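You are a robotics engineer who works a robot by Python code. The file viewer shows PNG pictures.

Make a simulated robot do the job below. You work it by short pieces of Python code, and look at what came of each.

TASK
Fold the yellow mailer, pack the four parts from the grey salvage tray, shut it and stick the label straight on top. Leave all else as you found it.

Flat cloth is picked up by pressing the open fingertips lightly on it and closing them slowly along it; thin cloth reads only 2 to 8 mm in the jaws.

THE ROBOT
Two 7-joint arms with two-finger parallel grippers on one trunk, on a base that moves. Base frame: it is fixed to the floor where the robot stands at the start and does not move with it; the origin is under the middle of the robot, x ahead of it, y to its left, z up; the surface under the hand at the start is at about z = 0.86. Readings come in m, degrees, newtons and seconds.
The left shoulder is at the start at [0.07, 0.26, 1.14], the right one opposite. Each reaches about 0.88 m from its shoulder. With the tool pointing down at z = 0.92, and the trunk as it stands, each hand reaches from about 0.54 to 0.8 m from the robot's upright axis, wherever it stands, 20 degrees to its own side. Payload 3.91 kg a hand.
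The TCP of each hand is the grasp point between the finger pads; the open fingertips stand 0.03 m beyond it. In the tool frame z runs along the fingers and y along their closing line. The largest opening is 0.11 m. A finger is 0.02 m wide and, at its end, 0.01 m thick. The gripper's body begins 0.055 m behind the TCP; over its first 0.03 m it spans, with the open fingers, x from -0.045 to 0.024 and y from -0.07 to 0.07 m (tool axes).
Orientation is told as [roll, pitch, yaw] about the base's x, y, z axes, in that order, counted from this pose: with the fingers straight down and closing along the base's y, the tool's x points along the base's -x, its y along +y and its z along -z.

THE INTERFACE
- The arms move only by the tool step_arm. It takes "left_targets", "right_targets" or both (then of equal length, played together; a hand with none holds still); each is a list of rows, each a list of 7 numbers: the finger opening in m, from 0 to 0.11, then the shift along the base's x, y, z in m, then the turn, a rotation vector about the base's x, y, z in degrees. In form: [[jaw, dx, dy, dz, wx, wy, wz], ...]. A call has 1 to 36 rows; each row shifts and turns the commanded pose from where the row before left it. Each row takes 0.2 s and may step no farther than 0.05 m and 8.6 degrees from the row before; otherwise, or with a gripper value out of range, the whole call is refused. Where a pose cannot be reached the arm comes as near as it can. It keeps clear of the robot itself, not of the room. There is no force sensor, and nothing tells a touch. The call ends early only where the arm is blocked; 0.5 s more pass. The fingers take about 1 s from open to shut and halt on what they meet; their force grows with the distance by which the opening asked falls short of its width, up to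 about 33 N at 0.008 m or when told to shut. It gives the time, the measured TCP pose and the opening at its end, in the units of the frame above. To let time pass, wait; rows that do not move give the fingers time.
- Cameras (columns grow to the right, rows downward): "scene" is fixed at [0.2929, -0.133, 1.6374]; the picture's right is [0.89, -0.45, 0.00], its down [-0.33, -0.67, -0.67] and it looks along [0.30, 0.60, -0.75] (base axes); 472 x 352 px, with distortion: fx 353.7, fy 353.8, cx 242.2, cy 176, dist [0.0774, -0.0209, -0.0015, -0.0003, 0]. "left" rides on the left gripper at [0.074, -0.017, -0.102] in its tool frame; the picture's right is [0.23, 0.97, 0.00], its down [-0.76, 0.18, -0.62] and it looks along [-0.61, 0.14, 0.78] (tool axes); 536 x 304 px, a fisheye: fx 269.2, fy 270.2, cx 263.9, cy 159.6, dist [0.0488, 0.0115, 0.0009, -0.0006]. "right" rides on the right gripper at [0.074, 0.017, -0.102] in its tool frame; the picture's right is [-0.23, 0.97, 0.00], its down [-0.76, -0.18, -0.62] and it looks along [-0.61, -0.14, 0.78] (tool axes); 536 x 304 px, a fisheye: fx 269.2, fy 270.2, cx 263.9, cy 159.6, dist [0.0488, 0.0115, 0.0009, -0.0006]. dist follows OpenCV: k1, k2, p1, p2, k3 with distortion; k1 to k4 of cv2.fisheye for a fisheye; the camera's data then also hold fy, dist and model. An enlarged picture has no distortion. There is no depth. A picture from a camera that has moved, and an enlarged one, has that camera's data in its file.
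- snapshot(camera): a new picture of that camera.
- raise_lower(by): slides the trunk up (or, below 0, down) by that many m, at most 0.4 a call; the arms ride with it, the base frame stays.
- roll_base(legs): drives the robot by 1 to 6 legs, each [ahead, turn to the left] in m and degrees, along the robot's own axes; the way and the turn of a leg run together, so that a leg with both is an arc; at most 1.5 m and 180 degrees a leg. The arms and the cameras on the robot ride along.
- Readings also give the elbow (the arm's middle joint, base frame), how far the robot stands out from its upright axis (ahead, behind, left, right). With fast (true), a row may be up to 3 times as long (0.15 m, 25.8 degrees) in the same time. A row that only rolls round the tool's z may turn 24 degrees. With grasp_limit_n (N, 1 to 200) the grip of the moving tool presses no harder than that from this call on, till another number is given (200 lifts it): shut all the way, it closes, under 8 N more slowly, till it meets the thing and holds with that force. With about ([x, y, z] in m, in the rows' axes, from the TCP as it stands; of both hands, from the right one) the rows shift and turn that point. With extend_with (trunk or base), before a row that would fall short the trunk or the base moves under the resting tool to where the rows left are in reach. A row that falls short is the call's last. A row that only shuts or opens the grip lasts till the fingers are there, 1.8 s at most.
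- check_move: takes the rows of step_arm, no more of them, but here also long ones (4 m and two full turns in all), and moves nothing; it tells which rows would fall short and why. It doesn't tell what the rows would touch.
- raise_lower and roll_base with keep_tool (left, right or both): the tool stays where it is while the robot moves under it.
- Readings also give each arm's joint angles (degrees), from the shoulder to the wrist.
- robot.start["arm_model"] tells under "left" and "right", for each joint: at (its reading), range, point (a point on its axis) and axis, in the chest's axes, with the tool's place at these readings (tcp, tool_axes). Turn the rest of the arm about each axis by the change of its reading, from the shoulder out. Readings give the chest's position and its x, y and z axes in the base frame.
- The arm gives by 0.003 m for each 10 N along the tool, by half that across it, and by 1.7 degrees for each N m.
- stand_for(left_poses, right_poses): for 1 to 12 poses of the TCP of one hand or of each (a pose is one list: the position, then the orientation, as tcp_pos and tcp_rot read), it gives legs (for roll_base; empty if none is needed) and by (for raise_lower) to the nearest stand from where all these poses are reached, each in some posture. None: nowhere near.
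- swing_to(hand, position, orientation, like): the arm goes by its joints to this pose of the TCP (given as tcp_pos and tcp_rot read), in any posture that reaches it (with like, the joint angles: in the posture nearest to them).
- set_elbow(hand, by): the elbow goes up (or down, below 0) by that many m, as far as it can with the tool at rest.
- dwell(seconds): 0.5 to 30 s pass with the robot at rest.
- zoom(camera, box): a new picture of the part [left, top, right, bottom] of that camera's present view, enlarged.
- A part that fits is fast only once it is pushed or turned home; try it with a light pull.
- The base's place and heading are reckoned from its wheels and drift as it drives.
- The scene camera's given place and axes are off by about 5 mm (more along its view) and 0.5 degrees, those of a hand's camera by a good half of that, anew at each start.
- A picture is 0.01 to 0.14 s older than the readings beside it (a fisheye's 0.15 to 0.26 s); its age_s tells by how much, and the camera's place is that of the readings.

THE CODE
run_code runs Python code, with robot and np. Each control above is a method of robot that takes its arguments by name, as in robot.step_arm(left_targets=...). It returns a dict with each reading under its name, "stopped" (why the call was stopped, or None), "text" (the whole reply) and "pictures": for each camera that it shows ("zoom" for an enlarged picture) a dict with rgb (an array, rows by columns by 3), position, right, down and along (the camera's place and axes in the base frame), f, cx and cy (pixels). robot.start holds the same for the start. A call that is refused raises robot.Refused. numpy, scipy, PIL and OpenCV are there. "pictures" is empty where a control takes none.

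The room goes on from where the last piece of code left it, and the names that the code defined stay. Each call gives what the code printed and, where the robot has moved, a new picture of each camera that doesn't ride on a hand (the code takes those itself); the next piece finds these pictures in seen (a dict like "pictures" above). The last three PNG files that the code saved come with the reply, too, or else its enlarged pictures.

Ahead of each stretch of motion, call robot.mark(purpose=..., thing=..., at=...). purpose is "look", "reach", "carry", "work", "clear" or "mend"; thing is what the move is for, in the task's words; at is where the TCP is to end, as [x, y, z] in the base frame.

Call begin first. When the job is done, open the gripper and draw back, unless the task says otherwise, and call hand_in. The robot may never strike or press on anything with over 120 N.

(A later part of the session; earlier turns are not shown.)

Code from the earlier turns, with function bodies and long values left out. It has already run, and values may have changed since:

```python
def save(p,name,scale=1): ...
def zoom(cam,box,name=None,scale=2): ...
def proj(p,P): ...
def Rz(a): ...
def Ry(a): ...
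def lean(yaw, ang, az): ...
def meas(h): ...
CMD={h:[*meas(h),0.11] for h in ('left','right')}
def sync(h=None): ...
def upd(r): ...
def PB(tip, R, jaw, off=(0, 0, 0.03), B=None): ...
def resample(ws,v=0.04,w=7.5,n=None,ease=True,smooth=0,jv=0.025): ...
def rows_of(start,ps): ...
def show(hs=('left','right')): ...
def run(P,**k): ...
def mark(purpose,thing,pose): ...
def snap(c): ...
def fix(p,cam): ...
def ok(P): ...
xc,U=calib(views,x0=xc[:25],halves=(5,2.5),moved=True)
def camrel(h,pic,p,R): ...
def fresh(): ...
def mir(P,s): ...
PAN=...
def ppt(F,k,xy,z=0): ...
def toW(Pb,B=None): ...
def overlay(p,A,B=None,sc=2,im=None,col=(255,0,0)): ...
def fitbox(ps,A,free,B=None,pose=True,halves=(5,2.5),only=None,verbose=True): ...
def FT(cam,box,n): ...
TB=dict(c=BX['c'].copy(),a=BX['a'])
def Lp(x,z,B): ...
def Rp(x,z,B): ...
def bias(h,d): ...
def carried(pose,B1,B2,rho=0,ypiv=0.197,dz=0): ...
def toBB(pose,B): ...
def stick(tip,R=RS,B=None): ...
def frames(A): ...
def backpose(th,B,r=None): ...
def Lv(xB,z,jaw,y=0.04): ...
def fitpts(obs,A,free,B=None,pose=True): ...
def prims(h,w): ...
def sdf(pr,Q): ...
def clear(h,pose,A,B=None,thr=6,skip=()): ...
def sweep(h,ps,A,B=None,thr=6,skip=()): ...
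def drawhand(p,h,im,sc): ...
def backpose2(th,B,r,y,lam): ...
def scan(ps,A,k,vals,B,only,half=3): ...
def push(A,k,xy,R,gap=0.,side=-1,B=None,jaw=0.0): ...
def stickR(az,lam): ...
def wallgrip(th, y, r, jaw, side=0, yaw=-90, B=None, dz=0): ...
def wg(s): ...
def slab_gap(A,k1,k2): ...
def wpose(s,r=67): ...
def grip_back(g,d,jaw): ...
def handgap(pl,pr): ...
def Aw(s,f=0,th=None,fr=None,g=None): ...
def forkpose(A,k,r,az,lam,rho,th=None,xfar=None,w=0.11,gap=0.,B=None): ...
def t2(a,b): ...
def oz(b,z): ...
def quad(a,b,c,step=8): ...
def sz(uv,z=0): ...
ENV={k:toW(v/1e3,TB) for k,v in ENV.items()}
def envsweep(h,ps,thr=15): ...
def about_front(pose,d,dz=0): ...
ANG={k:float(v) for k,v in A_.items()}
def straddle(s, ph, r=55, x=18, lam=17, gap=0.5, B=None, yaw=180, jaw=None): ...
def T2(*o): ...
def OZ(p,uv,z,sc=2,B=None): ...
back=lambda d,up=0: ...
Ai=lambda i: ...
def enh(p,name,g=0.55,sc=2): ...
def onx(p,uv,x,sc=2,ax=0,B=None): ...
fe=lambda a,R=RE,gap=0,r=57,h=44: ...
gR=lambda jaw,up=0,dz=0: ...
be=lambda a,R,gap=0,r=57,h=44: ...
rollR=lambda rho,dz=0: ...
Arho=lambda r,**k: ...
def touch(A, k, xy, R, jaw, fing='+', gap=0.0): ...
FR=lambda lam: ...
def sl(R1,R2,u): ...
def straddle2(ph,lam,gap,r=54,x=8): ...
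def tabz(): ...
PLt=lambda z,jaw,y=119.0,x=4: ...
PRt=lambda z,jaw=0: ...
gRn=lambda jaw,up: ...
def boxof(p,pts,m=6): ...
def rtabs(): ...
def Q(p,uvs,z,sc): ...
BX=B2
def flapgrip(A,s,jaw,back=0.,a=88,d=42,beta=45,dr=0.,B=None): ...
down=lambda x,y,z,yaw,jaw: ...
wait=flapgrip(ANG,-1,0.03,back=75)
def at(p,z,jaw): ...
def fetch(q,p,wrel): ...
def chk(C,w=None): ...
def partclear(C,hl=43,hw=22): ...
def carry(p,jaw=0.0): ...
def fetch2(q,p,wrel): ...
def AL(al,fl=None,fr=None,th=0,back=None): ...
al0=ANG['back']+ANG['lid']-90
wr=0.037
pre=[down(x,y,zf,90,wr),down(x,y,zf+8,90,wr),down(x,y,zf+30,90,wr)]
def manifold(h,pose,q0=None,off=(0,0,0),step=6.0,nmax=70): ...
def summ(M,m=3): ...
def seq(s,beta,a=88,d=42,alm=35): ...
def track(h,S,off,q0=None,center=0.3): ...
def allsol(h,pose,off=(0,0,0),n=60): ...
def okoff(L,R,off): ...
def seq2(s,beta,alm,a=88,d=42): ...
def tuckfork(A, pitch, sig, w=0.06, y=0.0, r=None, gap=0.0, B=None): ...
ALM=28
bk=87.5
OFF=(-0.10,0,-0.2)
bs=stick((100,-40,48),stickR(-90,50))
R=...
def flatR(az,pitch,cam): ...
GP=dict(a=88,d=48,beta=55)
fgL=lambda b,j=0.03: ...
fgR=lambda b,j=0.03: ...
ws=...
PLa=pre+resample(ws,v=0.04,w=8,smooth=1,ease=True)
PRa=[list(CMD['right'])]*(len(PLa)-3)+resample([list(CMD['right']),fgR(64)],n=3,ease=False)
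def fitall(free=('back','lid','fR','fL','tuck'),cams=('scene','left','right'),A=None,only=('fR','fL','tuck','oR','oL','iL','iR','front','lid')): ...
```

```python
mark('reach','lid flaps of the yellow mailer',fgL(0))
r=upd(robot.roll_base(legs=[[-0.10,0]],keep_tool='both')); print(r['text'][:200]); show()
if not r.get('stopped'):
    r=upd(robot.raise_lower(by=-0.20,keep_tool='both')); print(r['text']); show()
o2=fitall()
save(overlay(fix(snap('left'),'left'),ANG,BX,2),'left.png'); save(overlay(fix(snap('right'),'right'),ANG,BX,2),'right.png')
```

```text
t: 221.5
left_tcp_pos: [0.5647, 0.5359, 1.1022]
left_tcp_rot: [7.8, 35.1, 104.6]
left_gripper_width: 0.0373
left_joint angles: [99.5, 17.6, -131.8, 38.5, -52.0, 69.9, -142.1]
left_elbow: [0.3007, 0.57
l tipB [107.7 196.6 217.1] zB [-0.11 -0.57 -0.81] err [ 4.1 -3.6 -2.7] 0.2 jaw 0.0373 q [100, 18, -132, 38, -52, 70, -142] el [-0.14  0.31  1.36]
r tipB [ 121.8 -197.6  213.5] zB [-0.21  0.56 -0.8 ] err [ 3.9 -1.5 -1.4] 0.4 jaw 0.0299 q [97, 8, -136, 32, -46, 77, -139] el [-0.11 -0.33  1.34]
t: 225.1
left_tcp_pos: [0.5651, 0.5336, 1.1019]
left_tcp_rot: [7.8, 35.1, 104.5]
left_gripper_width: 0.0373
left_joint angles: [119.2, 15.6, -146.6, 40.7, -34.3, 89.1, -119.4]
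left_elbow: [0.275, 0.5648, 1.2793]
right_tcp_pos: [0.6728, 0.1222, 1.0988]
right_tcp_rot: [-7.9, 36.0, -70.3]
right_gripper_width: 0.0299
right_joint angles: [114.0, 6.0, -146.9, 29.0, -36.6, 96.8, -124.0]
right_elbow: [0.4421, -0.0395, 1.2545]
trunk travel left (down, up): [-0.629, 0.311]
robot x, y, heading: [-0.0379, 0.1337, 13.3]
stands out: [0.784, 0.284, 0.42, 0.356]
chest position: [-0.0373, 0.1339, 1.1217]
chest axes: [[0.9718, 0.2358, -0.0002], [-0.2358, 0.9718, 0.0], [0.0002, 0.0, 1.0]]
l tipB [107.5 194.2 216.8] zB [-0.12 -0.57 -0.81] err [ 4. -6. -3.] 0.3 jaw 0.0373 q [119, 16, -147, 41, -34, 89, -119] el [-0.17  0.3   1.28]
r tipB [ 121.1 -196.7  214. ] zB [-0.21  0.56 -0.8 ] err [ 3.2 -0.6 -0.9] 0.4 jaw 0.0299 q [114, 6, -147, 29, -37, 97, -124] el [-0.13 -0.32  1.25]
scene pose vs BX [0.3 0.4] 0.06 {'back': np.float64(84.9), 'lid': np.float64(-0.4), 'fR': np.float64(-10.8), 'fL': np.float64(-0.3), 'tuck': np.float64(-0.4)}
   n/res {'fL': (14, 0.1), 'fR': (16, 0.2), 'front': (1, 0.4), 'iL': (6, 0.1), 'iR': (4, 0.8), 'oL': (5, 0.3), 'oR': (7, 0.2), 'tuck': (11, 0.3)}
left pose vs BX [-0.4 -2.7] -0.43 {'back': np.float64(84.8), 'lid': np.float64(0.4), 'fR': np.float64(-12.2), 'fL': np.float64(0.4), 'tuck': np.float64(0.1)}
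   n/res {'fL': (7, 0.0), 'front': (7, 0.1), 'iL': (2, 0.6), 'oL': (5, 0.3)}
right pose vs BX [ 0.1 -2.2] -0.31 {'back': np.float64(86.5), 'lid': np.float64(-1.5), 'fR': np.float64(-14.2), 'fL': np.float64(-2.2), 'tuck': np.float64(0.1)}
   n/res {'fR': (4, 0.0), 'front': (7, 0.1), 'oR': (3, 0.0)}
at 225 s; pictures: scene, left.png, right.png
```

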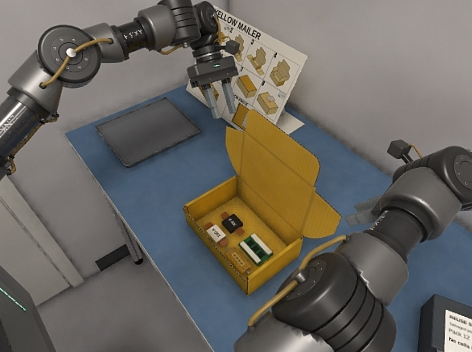

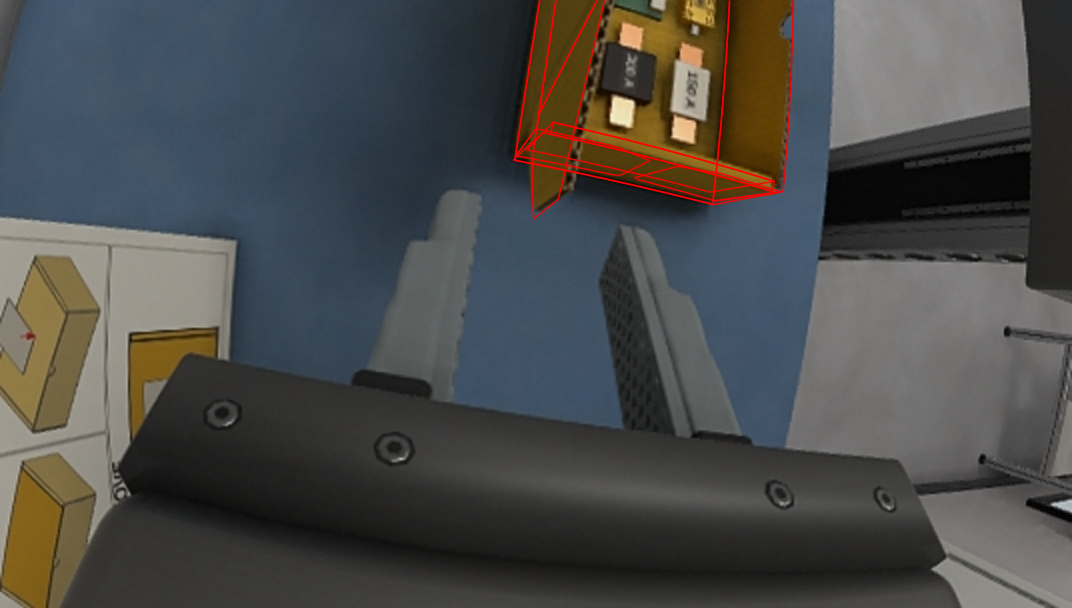

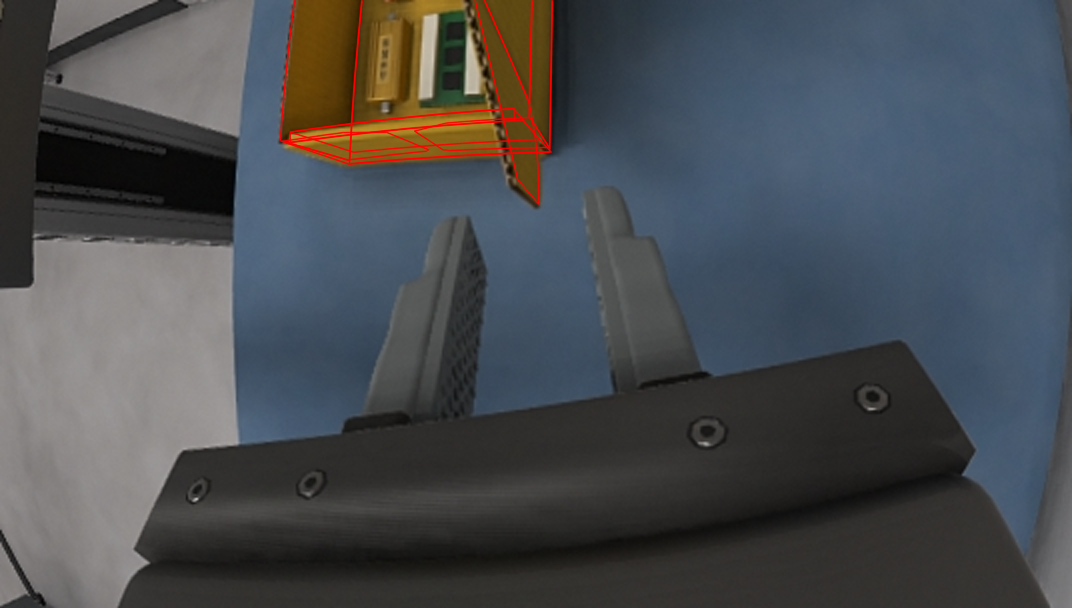

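```python
dv=Rz(BX['a'])[:2,:2]@np.array([0.2,-2.3])/1e3
U['odo'][:2]+=dv
BX=dict(c=BX['c']+dv+Rz(BX['a'])[:2,:2]@np.array([-0.2,0.2])/1e3,a=BX['a']-0.15); BOX=BX
TB=dict(c=TB['c']+dv,a=TB['a'])
for k in ENV: ENV[k]=ENV[k]+np.r_[dv,0]
m1={h:meas(h) for h in('left','right')}; fresh(); sync()
for h in m1: CMD[h][0]=(CMD[h][0]+m1[h][0])/2; print(h,((meas(h)[0]-m1[h][0])*1e3).round(1))
ANG.update(back=85.6,lid=-0.9,fR=-12.0,fL=-0.8,tuck=0); al0=ANG['back']+ANG['lid']-90; print(al0)
PLa=[fgL(56,0.034),fgL(36,0.03),fgL(18,0.025),fgL(5,0.02),fgL(0,0.014),fgL(0,0.0)]
PRa=[fgR(54,0.03),fgR(36,0.03),fgR(18,0.025),fgR(5,0.02),fgR(0,0.014),fgR(0,0.0)]
us=np.r_[0.04,np.linspace(0.113,0.965,12),1.0]
AFs=[AL(al0,ANG['fL']+(94-ANG['fL'])*u,ANG['fR']+(94-ANG['fR'])*u) for u in us]
ATs=[AL(a,94,94,back=ANG['back']+1.2*min(1,(a-al0)/30)) for a in (-1,5,11,17,23,27,28.5)]
AA=AFs+ATs
FLs=[flapgrip(A,1,0,dr=0.8,**GP) for A in AA]; FRs=[flapgrip(A,-1,0,dr=0.8,**GP) for A in AA]
sweep('left',PLa[:5],ANG,thr=5); sweep('right',PRa[:5],ANG,thr=5)
print('L'); sweep('left',FLs,lambda i:AA[i],thr=10,skip=('fL',)); print('R'); sweep('right',FRs,lambda i:AA[i],thr=10,skip=('fR',))
print(ok({'left':PLa+FLs,'right':PRa+FRs}))
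```

```text
left [0.3 2.  1.1]
right [ 1.8 -0.5 -0.5]
-5.300000000000011
L
R
True
at 225 s; pictures: scene
```

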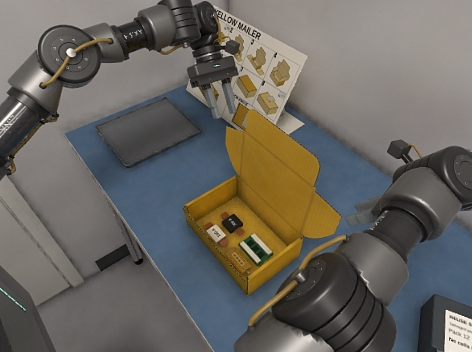

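```python
mark('reach','lid flaps of the yellow mailer',fgL(0))
r=run({'left':PLa,'right':PRa},grasp_limit_n=200)
fresh(); show()
z=fix(zoom('scene',[170,80,370,300]),'scene'); im=overlay(z,ANG,BX,2.5); save(im,'o.png')
im=overlay(fix(snap('left'),'left'),ANG,BX,1.5); im2=overlay(fix(snap('right'),'right'),ANG,BX,1.5); save(np.vstack([im,im2]),'hands.png')
```

```text
l tipB [ 96.1 161.2 164.9] zB [-0.08 -0.58 -0.81] err [ 1.4 -0.1  0.1] 0.3 jaw 0.0022 q [118, 20, -135, 56, -40, 70, -119] el [-0.17  0.33  1.27]
r tipB [ 105.2 -162.4  164.9] zB [-0.2   0.56 -0.81] err [ 1.4 -2.1  1. ] 0.2 jaw 0.002 q [114, 10, -133, 45, -48, 77, -130] el [-0.13 -0.34  1.26]
l tipB [ 95.9 161.4 163.8] zB [-0.09 -0.57 -0.81] err [ 1.3  0.1 -1. ] 0.2 jaw 0.0022 q [118, 20, -135, 56, -40, 70, -119] el [-0.17  0.33  1.27]
r tipB [ 105.  -161.5  162.8] zB [-0.2   0.56 -0.81] err [ 1.1 -1.2 -1.1] 0.1 jaw 0.002 q [114, 10, -133, 45, -48, 77, -130] el [-0.13 -0.34  1.26]
at 228 s; pictures: scene, o.png, hands.png
```

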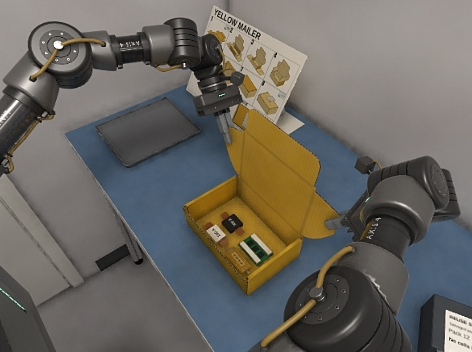

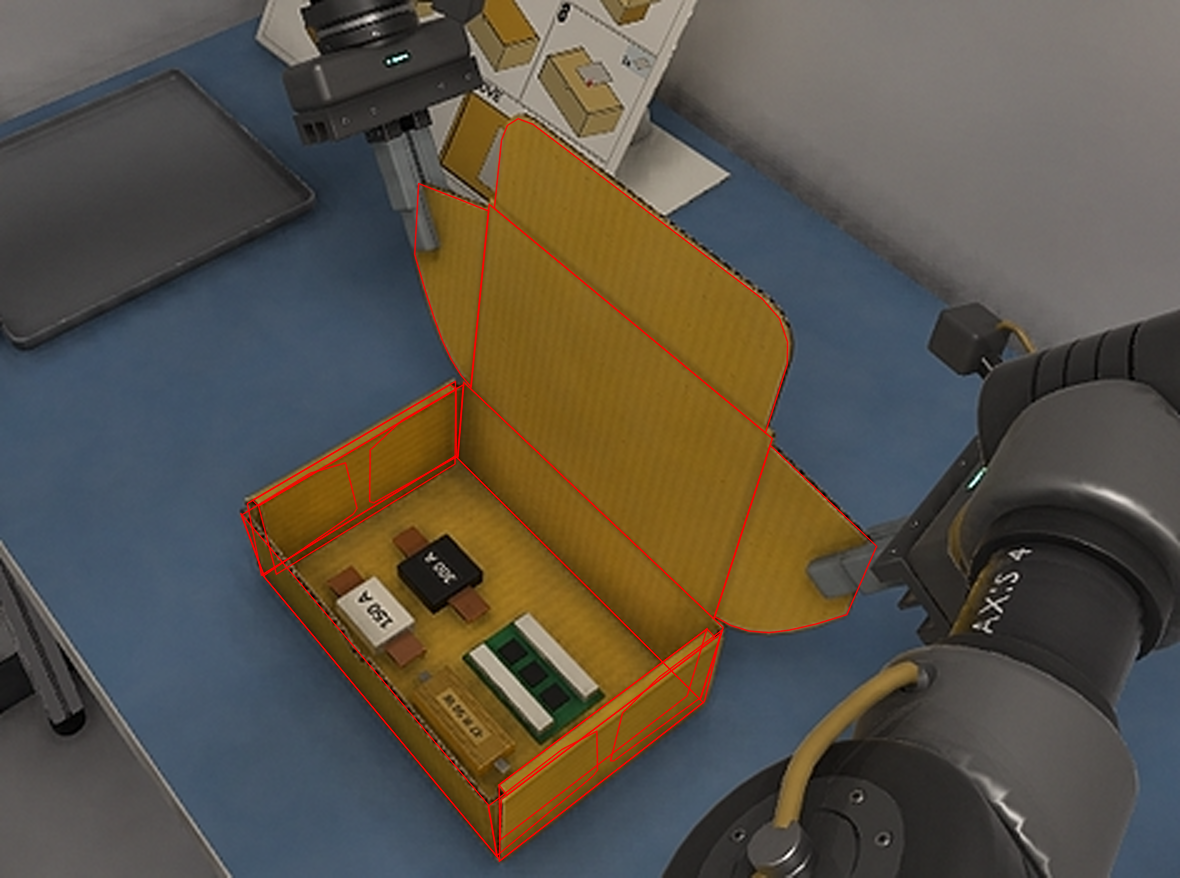

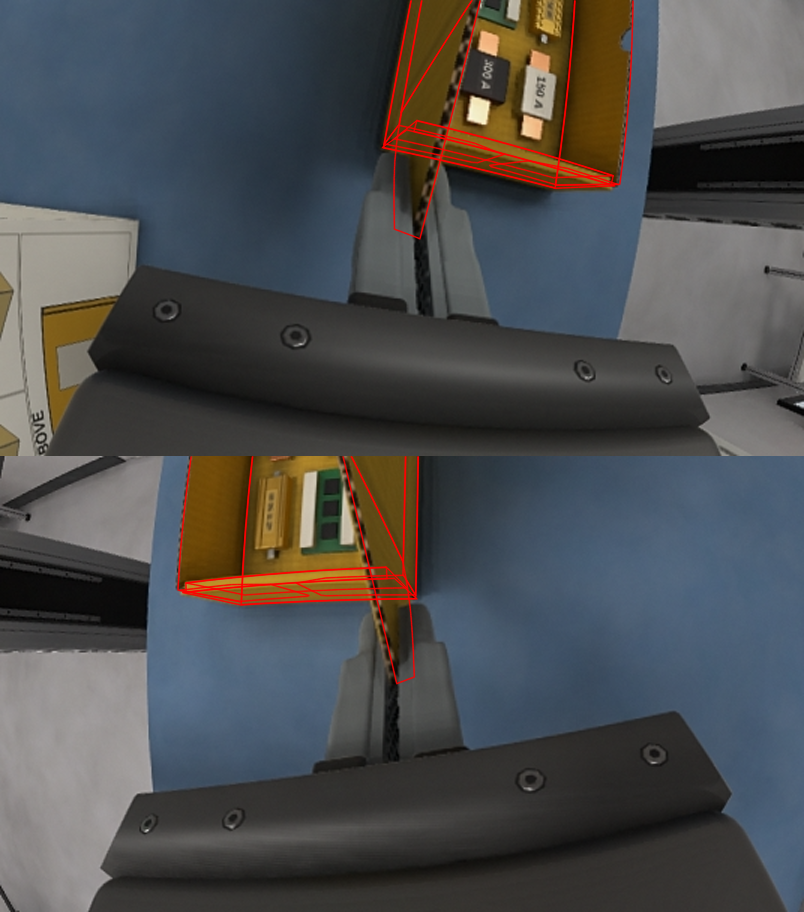

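```python
bias('left',(1.1,0,0)); bias('right',(1.0,-1.0,0))
mark('work','lid flaps of the yellow mailer',FRs[13])
r=run({'left':FLs[:15],'right':FRs[:15]})
fresh(); show()
A=AA[14]
z=fix(zoom('scene',[170,80,370,300]),'scene'); im=overlay(z,A,BX,2.5); save(im,'o.png')
im=overlay(fix(snap('left'),'left'),A,BX,2); save(im,'left.png'); im2=overlay(fix(snap('right'),'right'),A,BX,2); save(im2,'right.png')
```

```text
l tipB [ 38.9 112.  165.3] zB [ 0.56  0.04 -0.83] err [-0.6  2.2 -0. ] 0.6 jaw 0.002 q [128, 18, -114, 109, -69, -4, 1] el [-0.21  0.31  1.33]
r tipB [  38.2 -109.9  166.8] zB [ 0.56 -0.04 -0.83] err [-1.   0.   1.6] 0.1 jaw 0.0022 q [129, 6, -115, 103, -68, 0, 10] el [-0.18 -0.31  1.35]
l tipB [ 38.4 112.4 165.3] zB [ 0.56  0.04 -0.83] err [-1.   2.6 -0.1] 0.5 jaw 0.002 q [128, 18, -114, 109, -69, -4, 1] el [-0.21  0.31  1.33]
r tipB [  38.8 -109.8  165. ] zB [ 0.56 -0.03 -0.83] err [-0.5 -0.1 -0.3] 0.4 jaw 0.0022 q [129, 6, -115, 103, -68, 0, 10] el [-0.18 -0.31  1.35]
at 231 s; pictures: scene, o.png, left.png, right.png
```

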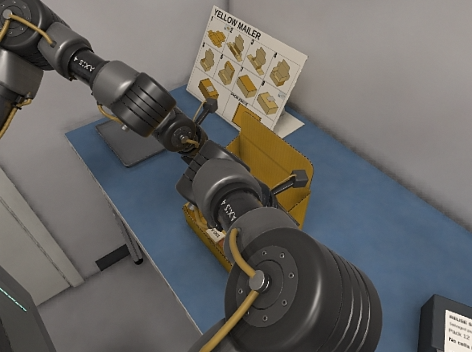

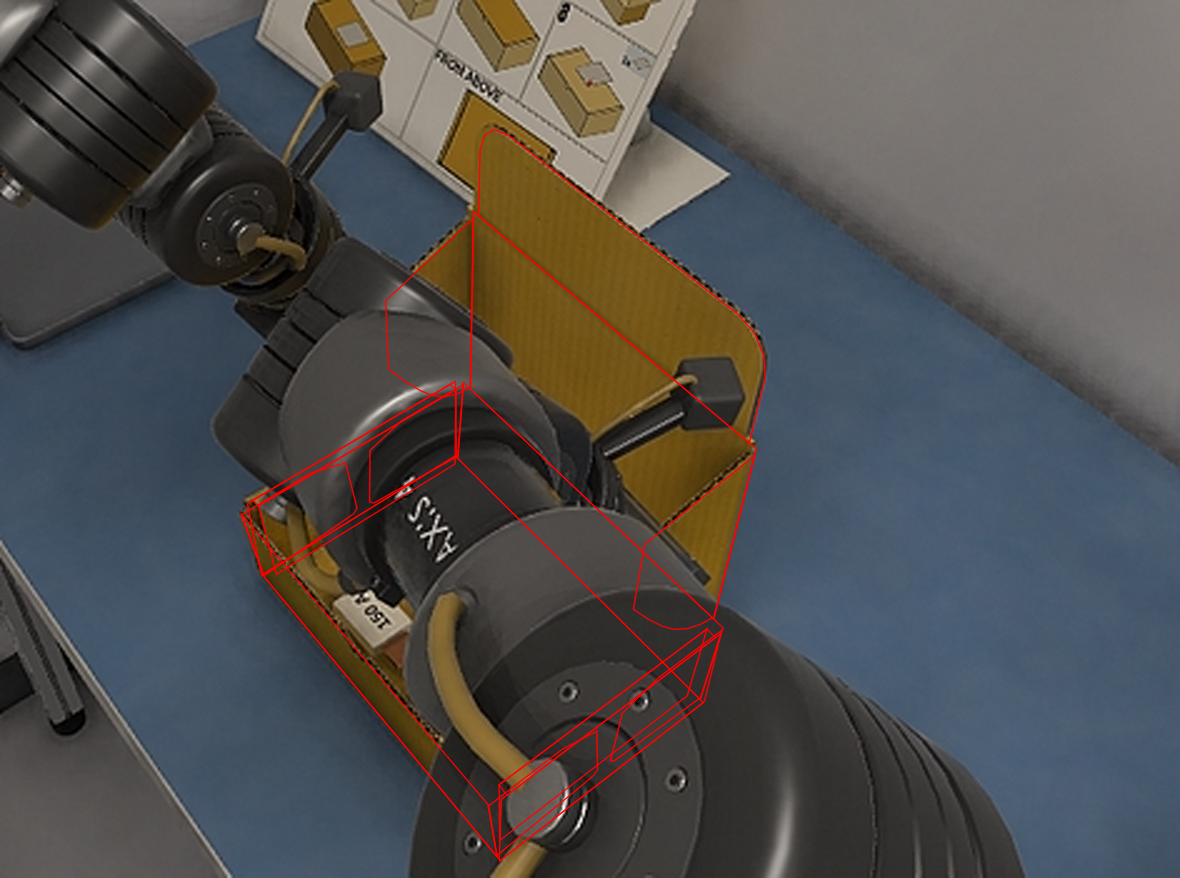

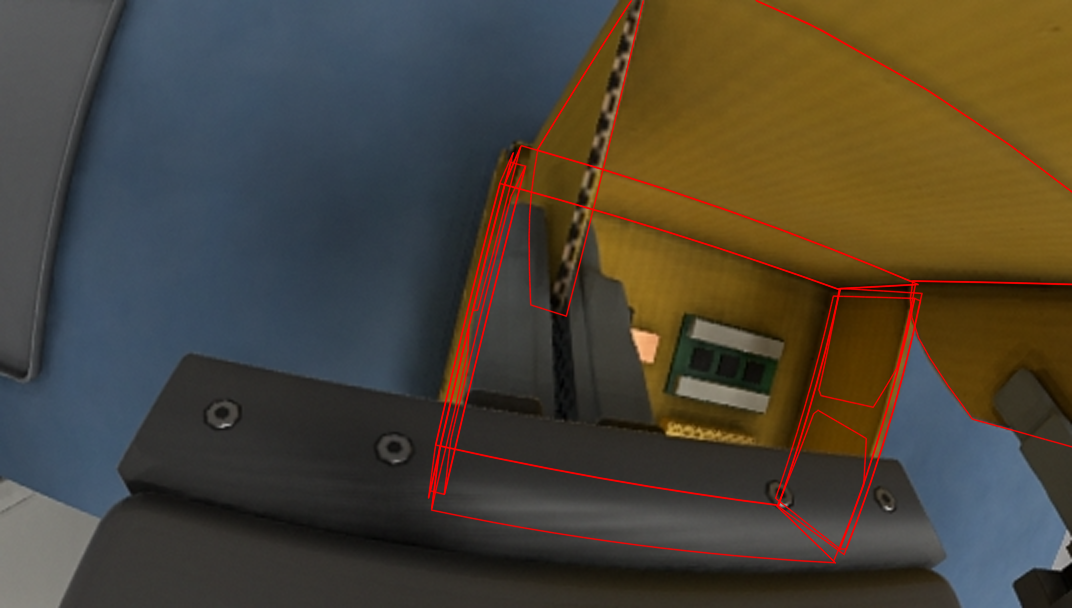

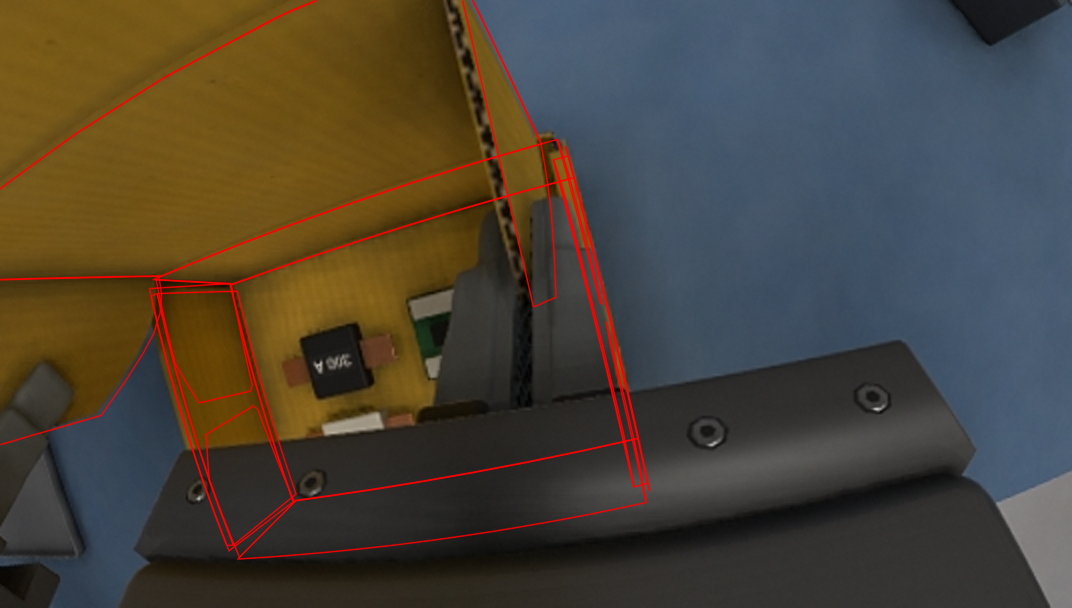

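```python
mark('work','lid of the yellow mailer',FRs[-1])
r=run({'left':FLs[15:],'right':FRs[15:]})
fresh(); show()
A=AA[-1]
pl=fix(snap('left'),'left'); pr=fix(snap('right'),'right')
save(np.vstack([overlay(pl,A,BX,1.6),overlay(pr,A,BX,1.6)]),'hands.png')
def boxof(p,pts,m=6):
    uv=proj(p,toW(np.array(pts,float)/1e3,BX)); return [max(0,int(uv[:,0].min()-m)),max(0,int(uv[:,1].min()-m)),min(p['rgb'].shape[1],int(uv[:,0].max()+m+1)),min(p['rgb'].shape[0],int(uv[:,1].max()+m+1))]
za=zoom('left',boxof(pl,[(85,-115,80),(10,-115,70),(40,-115,110)],12)); zb=zoom('right',boxof(pr,[(85,115,80),(10,115,70),(40,115,110)],12))
enh({'rgb':np.hstack([za['rgb'],zb['rgb']])},'za.png',0.7,1.3)
z=fix(zoom('scene',[170,100,370,320]),'scene'); save(overlay(z,A,BX,2.5),'o.png')
```

```text
l tipB [  0.6 111.3 131.7] zB [ 0.9   0.03 -0.44] err [-0.1  1.6  0.5] 0.8 jaw 0.002 q [130, -4, -137, 136, -77, -47, 58] el [-0.2   0.17  1.34]
r tipB [   0.4 -110.3  131.1] zB [ 0.89 -0.03 -0.45] err [-0.1 -0.6  0.1] 0.5 jaw 0.0022 q [132, -16, -132, 129, -76, -35, 62] el [-0.21 -0.17  1.35]
l tipB [  0.1 112.7 131.5] zB [ 0.9   0.03 -0.44] err [-0.5  2.9  0.3] 0.7 jaw 0.002 q [130, -4, -137, 136, -77, -47, 58] el [-0.2   0.17  1.34]
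r tipB [  -0.3 -109.6  130.9] zB [ 0.89 -0.03 -0.45] err [-0.9  0.1 -0.2] 0.6 jaw 0.0022 q [132, -16, -132, 129, -76, -35, 62] el [-0.21 -0.17  1.35]
at 233 s; pictures: scene, hands.png, za.png, o.png
```

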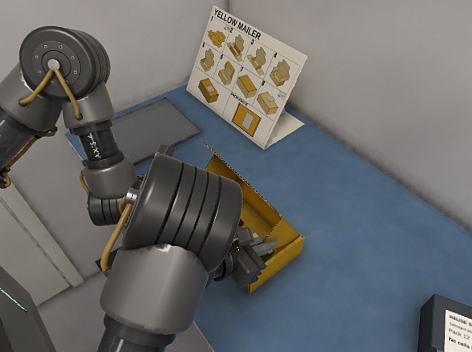

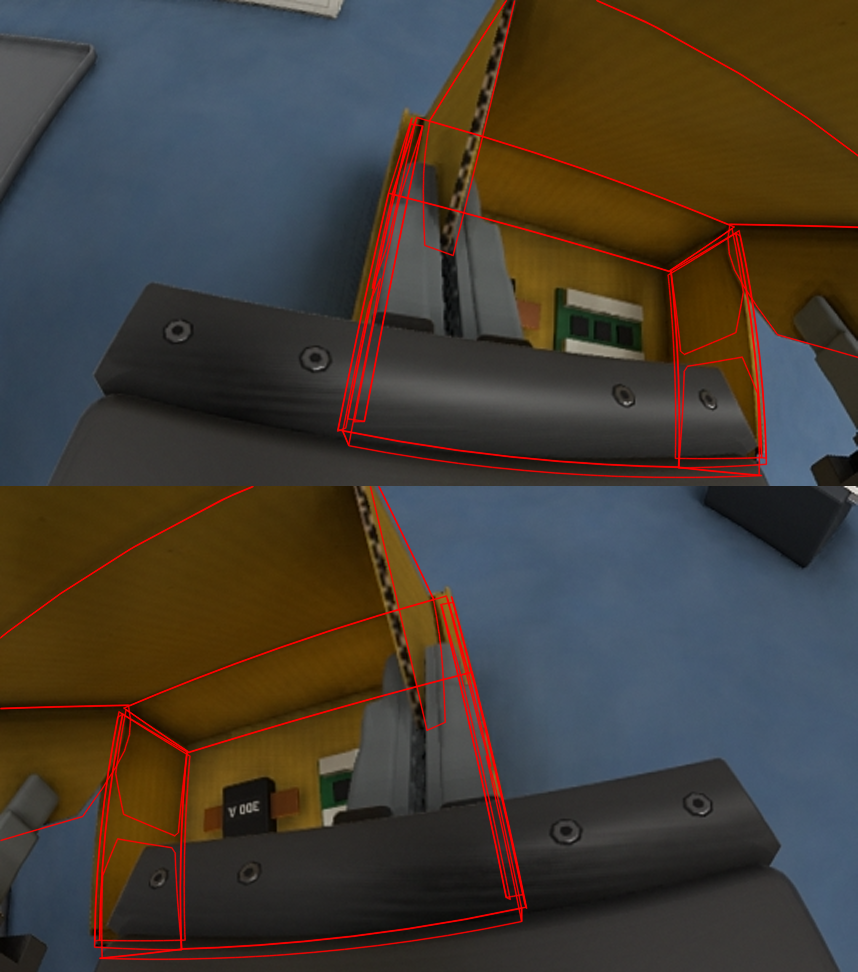

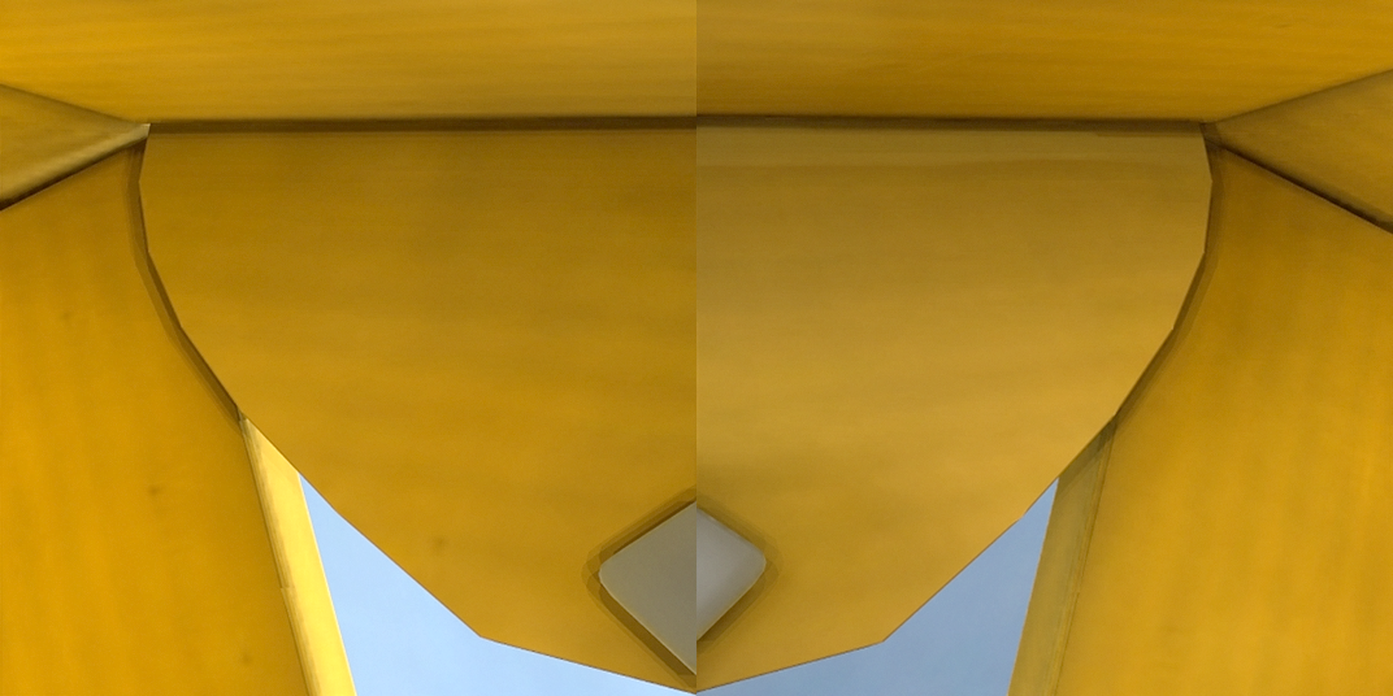

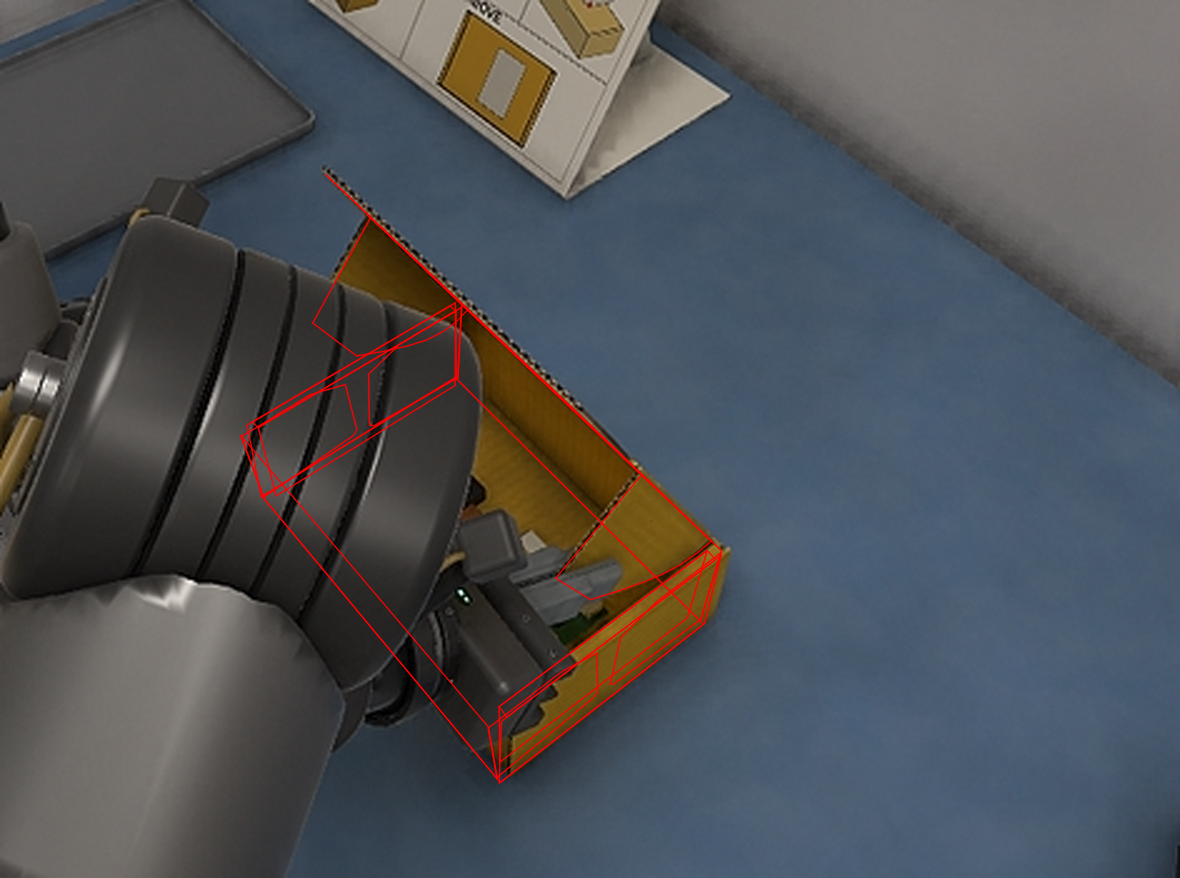

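```python
zb=fix(zoom('scene',[280,225,315,270]),'scene'); zc=fix(zoom('scene',[235,275,265,300]),'scene')
A=dict(AA[-1])
obs=[(z,2.5,'oR',(-81,-123.5),(505,781)),(z,2.5,'oR',(81,-201.5),(729,550)),(z,2.5,'fL',(304.8,113.3),(369,215)),(z,2.5,'fR',(304.8,-113.3),(637,470))]
A2,B2=fitpts(obs,A,['back','lid'],B=BX)
TS=FT('scene',[190,130,320,300],(2,2))
A3,B3=fitbox(TS+[pl,pr],A2,['back','lid','tuck','fL','fR'],B=B2,only=['fR','fL','tuck','oR','oL'],halves=(3,2))
save(overlay(zb,A3,B3,2),'a.png'); save(overlay(zc,A3,B3,2),'b.png'); save(np.vstack([overlay(pl,A3,B3,1.6),overlay(pr,A3,B3,1.6)]),'hands.png')
print((ppt(frames(A3),'lid',[(156.3,0),(309.8,0)])*1e3).round(1))
```

```text
pts: pose vs BX [ 4.9 -0.7] -0.16 {'back': 100.5, 'lid': 13.3} [1.4 1.2 0.9 1.7]
pose vs BX [ 7.4 -0.1] -0.03 {'back': np.float64(100.6), 'lid': np.float64(14.9), 'tuck': np.float64(-0.0), 'fL': np.float64(97.9), 'fR': np.float64(90.4)}
   n/res {'fL': (1, 0.0), 'fR': (5, 0.0), 'oR': (12, 0.1)}
[[ 65.9   0.   76.1]
 [ -0.2   0.  214.7]]
at 233 s; pictures: a.png, b.png, hands.png
```

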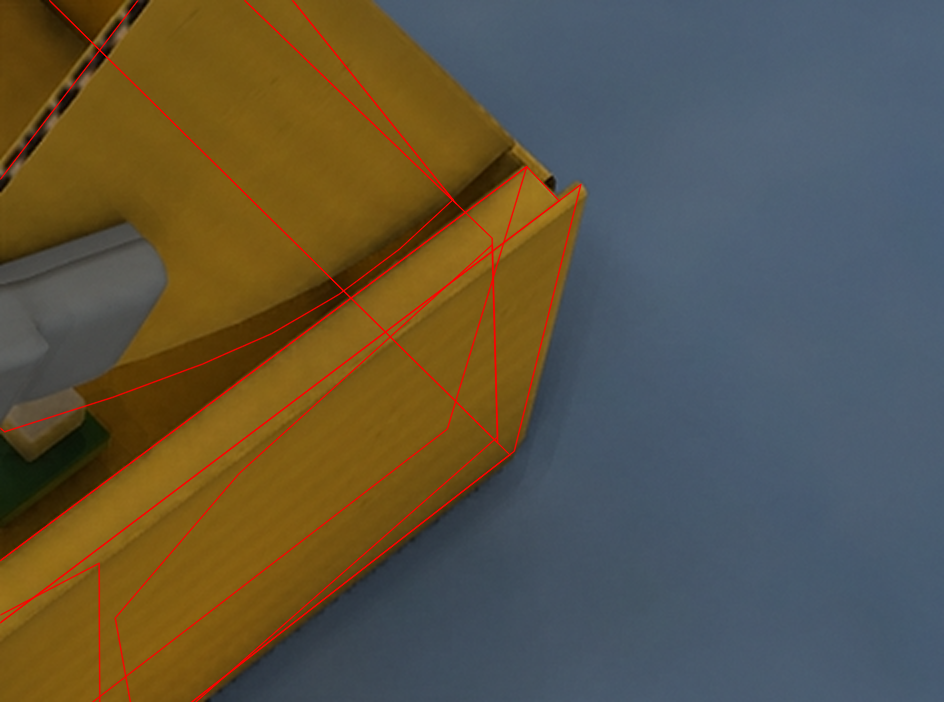

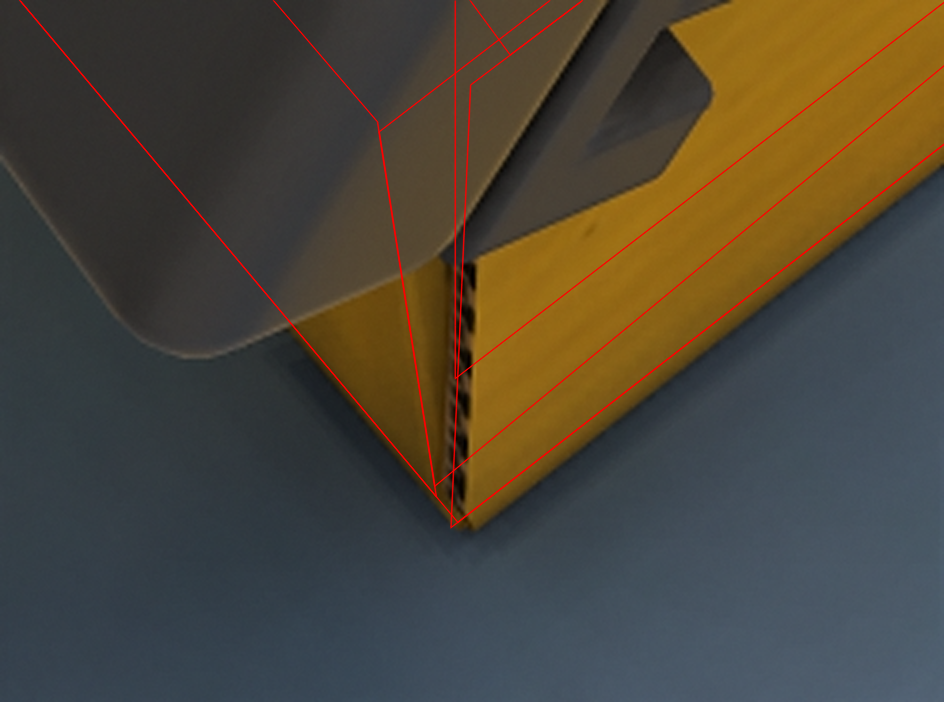

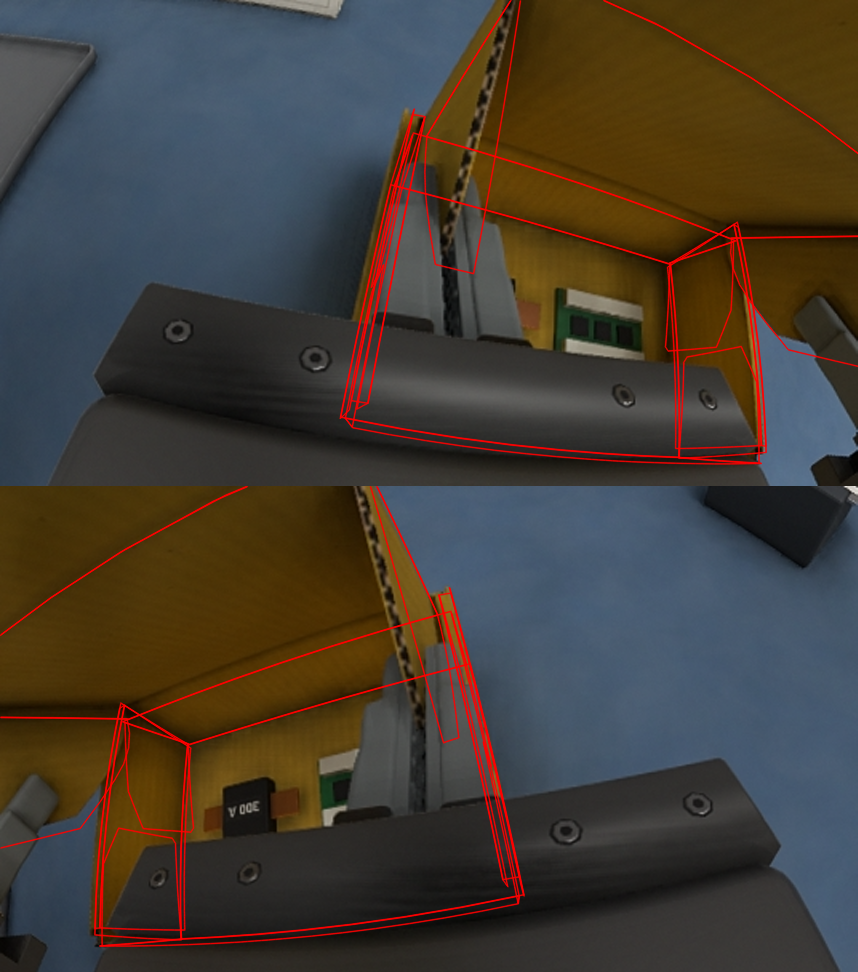

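```python
obs=[(zb,2,'back',(156.3,-120.8),(551,181)),(zb,2,'back',(156.3,-113.3),(514,146)),(zb,2,'oR',(81,-201.0),(583,189)),(zb,2,'oR',(81,-123.5),(520,447)),(zc,2,'oR',(-81,-123.5),(462,524)),
 (z,2.5,'fL',(304.8,113.3),(369,215)),(z,2.5,'fR',(304.8,-113.3),(637,470)),
 (pl,1.6,'oL',(81,201.0),(407,111)),(pl,1.6,'back',(156.3,-113.3),(733,224)),(pl,1.6,'base',(78.8,-114.5),(668,268)),
 (pr,1.6,'oR',(81,-201.0),(448,589-486)),(pr,1.6,'back',(156.3,113.3),(127,705-486)),(pr,1.6,'base',(78.8,114.5),(188,750-486))]
for fr_ in(['back','lid'],['back','lid','pitch','dz']):
    A2,B2=fitpts(obs,dict(AA[-1]),fr_,B=BX); print((ppt(frames(A2),'lid',[(156.3,0),(309.8,0)])*1e3).round(1))
save(overlay(zb,A2,B2,2),'a.png'); save(np.vstack([overlay(pl,A2,B2,1.6),overlay(pr,A2,B2,1.6)]),'hands.png')
```

```text
pts: pose vs BX [5.6 0.3] 0.45 {'back': 90.9, 'lid': 27.5} [0.8 0.8 1.8 2.2 1.5 1.1 3.  2.3 5.1 6.9 0.2 1.6 5.6]
[[ 78.7   0.   77.4]
 [  5.7   0.  212.4]]
pts: pose vs BX [ 1.8 -1.4] 0.61 {'back': 90.6, 'lid': 28.9, 'pitch': 1.0, 'dz': 5.6} [0.4 0.4 1.9 3.4 3.  1.5 2.9 3.9 1.4 2.5 1.8 1.2 2.9]
[[ 80.5   0.   81.7]
 [  7.3   0.  216.6]]
at 233 s; pictures: a.png, hands.png
```

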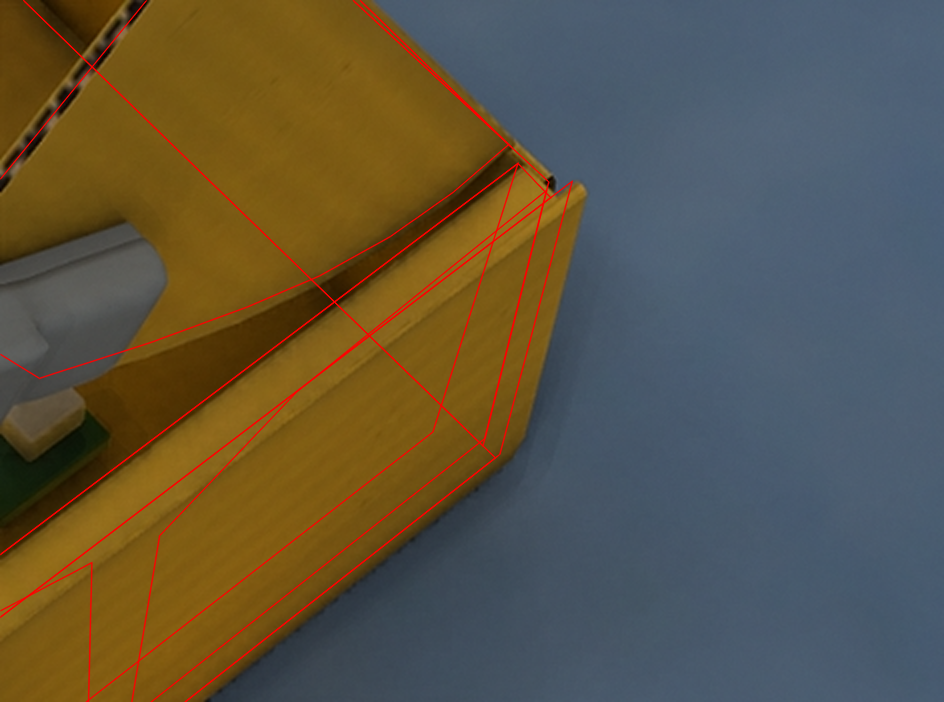

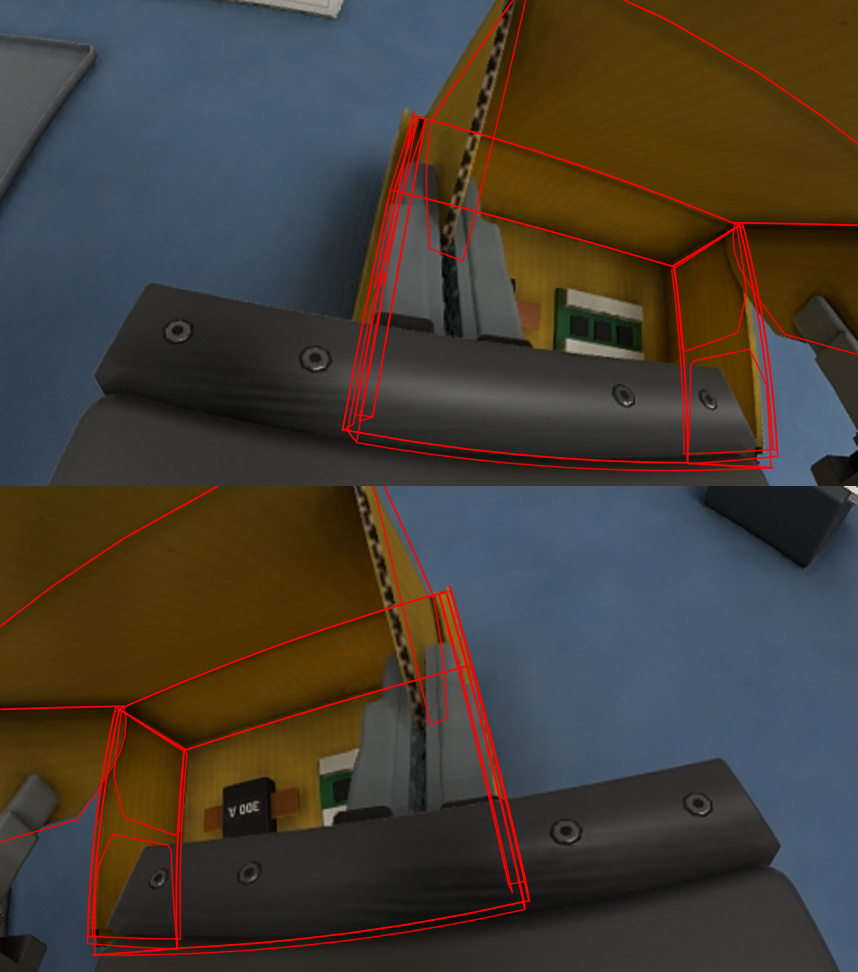

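```python
BX=dict(c=BX['c']+Rz(BX['a'])[:2,:2]@np.array([4.8,0.5])/1e3,a=BX['a']+0.2); BOX=BX
ANG.update(back=90.3,lid=28.2,fL=90,fR=94,tuck=0,front=85); ALM=28.5; SIG=28
c=CMD['left']; bk_=lambda d,j,dy=0:[c[0]-c[1][:,2]*d/1e3+Rz(BX['a'])@[0,dy/1e3,0],c[1],j]
TF=lambda al,th,pitch=0,**k:tuckfork(AL(al,90,94,th),pitch,SIG,y=0,**k)
k0=TF(ALM,0,r=52,gap=7)[0]; t,R=toBB(k0,BX); print((t*1e3).round())
Rl=toBB(c,BX)[1]
ws=[bk_(42,0.022,2),PB([-0.062,0.150,0.195],sl(Rl,R,0.25),0.03),PB([-0.030,0.178,0.255],sl(Rl,R,0.55),0.05),PB([0.018,0.130,0.285],sl(Rl,R,0.85),0.06),PB([t[0]+0.006,0.040,t[2]+0.010],R,0.06),k0]
PLk=[bk_(0,0.018),bk_(16,0.022,1),ws[0]]+resample(ws,v=0.038,w=8,smooth=1,ease=False)
sweep('left',PLk,AL(ALM,90,94,0),thr=8); print([handgap(p_,CMD['right'])[0] for p_ in PLk])
THS=[5,16,28,40,52,64,76,87,96,102]
KT=[TF(ALM,th,r=r_) for th,r_ in zip(THS,[52,52,52,52,52,52,52,52,53,53])]; print([k[1] for k in KT]); KT=[k[0] for k in KT]
print('tuck'); sweep('left',KT,lambda i:AL(ALM,90,94,THS[i]),thr=5); print([handgap(p_,CMD['right'])[0] for p_ in KT])
print('R vs tuck',[min(clear('right',CMD['right'],AL(ALM,90,94,th),thr=40,skip=[k for k in PAN if k!='tuck']).items(),key=lambda x:x[1],default=None) for th in(40,60,75,87,96,102,106)])
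print(len(PLk),ok({'left':PLk+KT}))
```

```text
[ 28.  -0. 265.]
   0 {'tip-/fL': 3, 'fin-/fL': 3}
   1 {'tip-/fL': 6, 'fin-/fL': 6}
   2 {'tip-/fL': 7}
   14 {'tip+/tuck': 7}
   17 {'tip+/tuck': 6}
[67, 69, 70, 91, 113, 135, 155, 174, 183, 190, 191, 187, 185, 178, 162, 141, 119, 97]
[{'r': 51, 'p': -18, 'rear': 56.2}, {'r': 52, 'p': -17, 'rear': 46.3}, {'r': 53, 'p': -15, 'rear': 35.6}, {'r': 54, 'p': -9, 'rear': 25.5}, {'r': 55, 'p': -2, 'rear': 16.6}, {'r': 48, 'p': 7, 'rear': 9.7}, {'r': 49, 'p': 16, 'rear': 5.1}, {'r': 50, 'p': 25, 'rear': 2.5}, {'r': 52, 'p': 33, 'rear': 0.7}, {'r': 53, 'p': 39, 'rear': 0.8}]
tuck
   0 {'tip+/tuck': 1}
   1 {'tip+/tuck': 0}
   2 {'tip+/tuck': 0}
   3 {'tip+/tuck': 0}
   4 {'tip+/tuck': 0}
   5 {'tip+/tuck': 0}
   6 {'tip+/tuck': 0}
   7 {'tip-/lid': 2, 'tip+/tuck': 0}
   8 {'tip-/lid': 0, 'tip+/tuck': 1}
   9 {'tip-/lid': 1, 'tip+/tuck': 1}
[88, 80, 71, 61, 51, 43, 37, 35, 35, 37]
R vs tuck [('cam/tuck', 35), ('body/tuck', 18), ('body/tuck', 2), ('car-/tuck', 8), ('fin-/tuck', 4), ('fin-/tuck', 1), ('fin-/tuck', 0)]
left hand would fall short: row 3, 4, 5, 6 (row 3: the arm would meet the robot's body; short by 0.004 m and 0.0 degrees; another posture of the arm reaches the last pose; with extend_with the robot looks for a place from which the rows are in reach)
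18 False
at 233 s; pictures: scene
```

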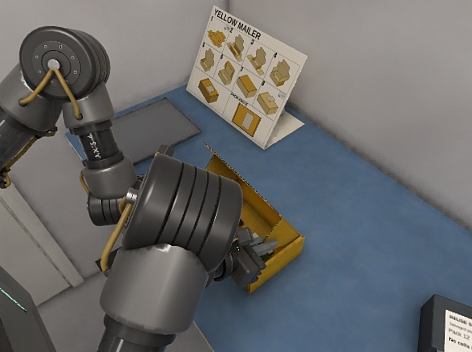

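```python
zf_=fix(zoom('left',[440,120,536,260]),'left'); A=AL(ALM,90,94,0)
im=overlay(zf_,A,BX,2); drawhand(zf_,'right',im,2); save(im,'a.png')
def lidco(p):
    F=frames(A); t,R=toBB(p,BX); q=F['lid'][0].T@(t*1e3-F['lid'][1]); return (q-[156.3,0,0]).round(1),np.degrees(np.arctan2(*(F['lid'][0].T@-R[:,2])[[0,2]])).round(1)
print(lidco(CMD['right']),lidco(list(meas('right'))+[0]))
def tuckgap(p,ths=np.arange(50,108,3)):
    o={}
    for th in ths:
        Qq=(toW(ppt(frames(AL(ALM,90,94,th)),'tuck',np.array([(382.4,y) for y in np.arange(-85,0,2.)]+[(379,-97),(381,-91),(374.5,-101),(370,-105),(364,-107),(358,-108.5),(340,-108.5)])),BX)-p[0])@p[1]*1e3
        for pr_ in prims('right',0.0023):
            d=float(sdf(pr_,Qq).min()-1.15)
            if d<o.get(pr_[0],(15,))[0]: o[pr_[0]]=(round(d,1),int(th))
    return o
print(tuckgap(CMD['right']))
F=frames(A); cR=CMD['right']
sh=lambda da,dd,j:[cR[0]+Rz(BX['a'])@(F['fR'][0]@np.array([da,-dd,0]))/1e3,cR[1],j]
print(tuckgap(sh(-3,6,0)))
```

```text
(array([  87.3, -110.4,   48.4]), np.float64(55.1)) (array([  87.5, -110.1,   49.3]), np.float64(55.2))
{'body': (0.7, 77), 'car-': (7.5, 89), 'fin-': (-0.1, 107), 'fin+': (9.8, 107)}
{'body': (5.9, 80), 'car-': (13.0, 92), 'fin-': (4.9, 107), 'fin+': (14.1, 107)}
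at 233 s; pictures: a.png
```

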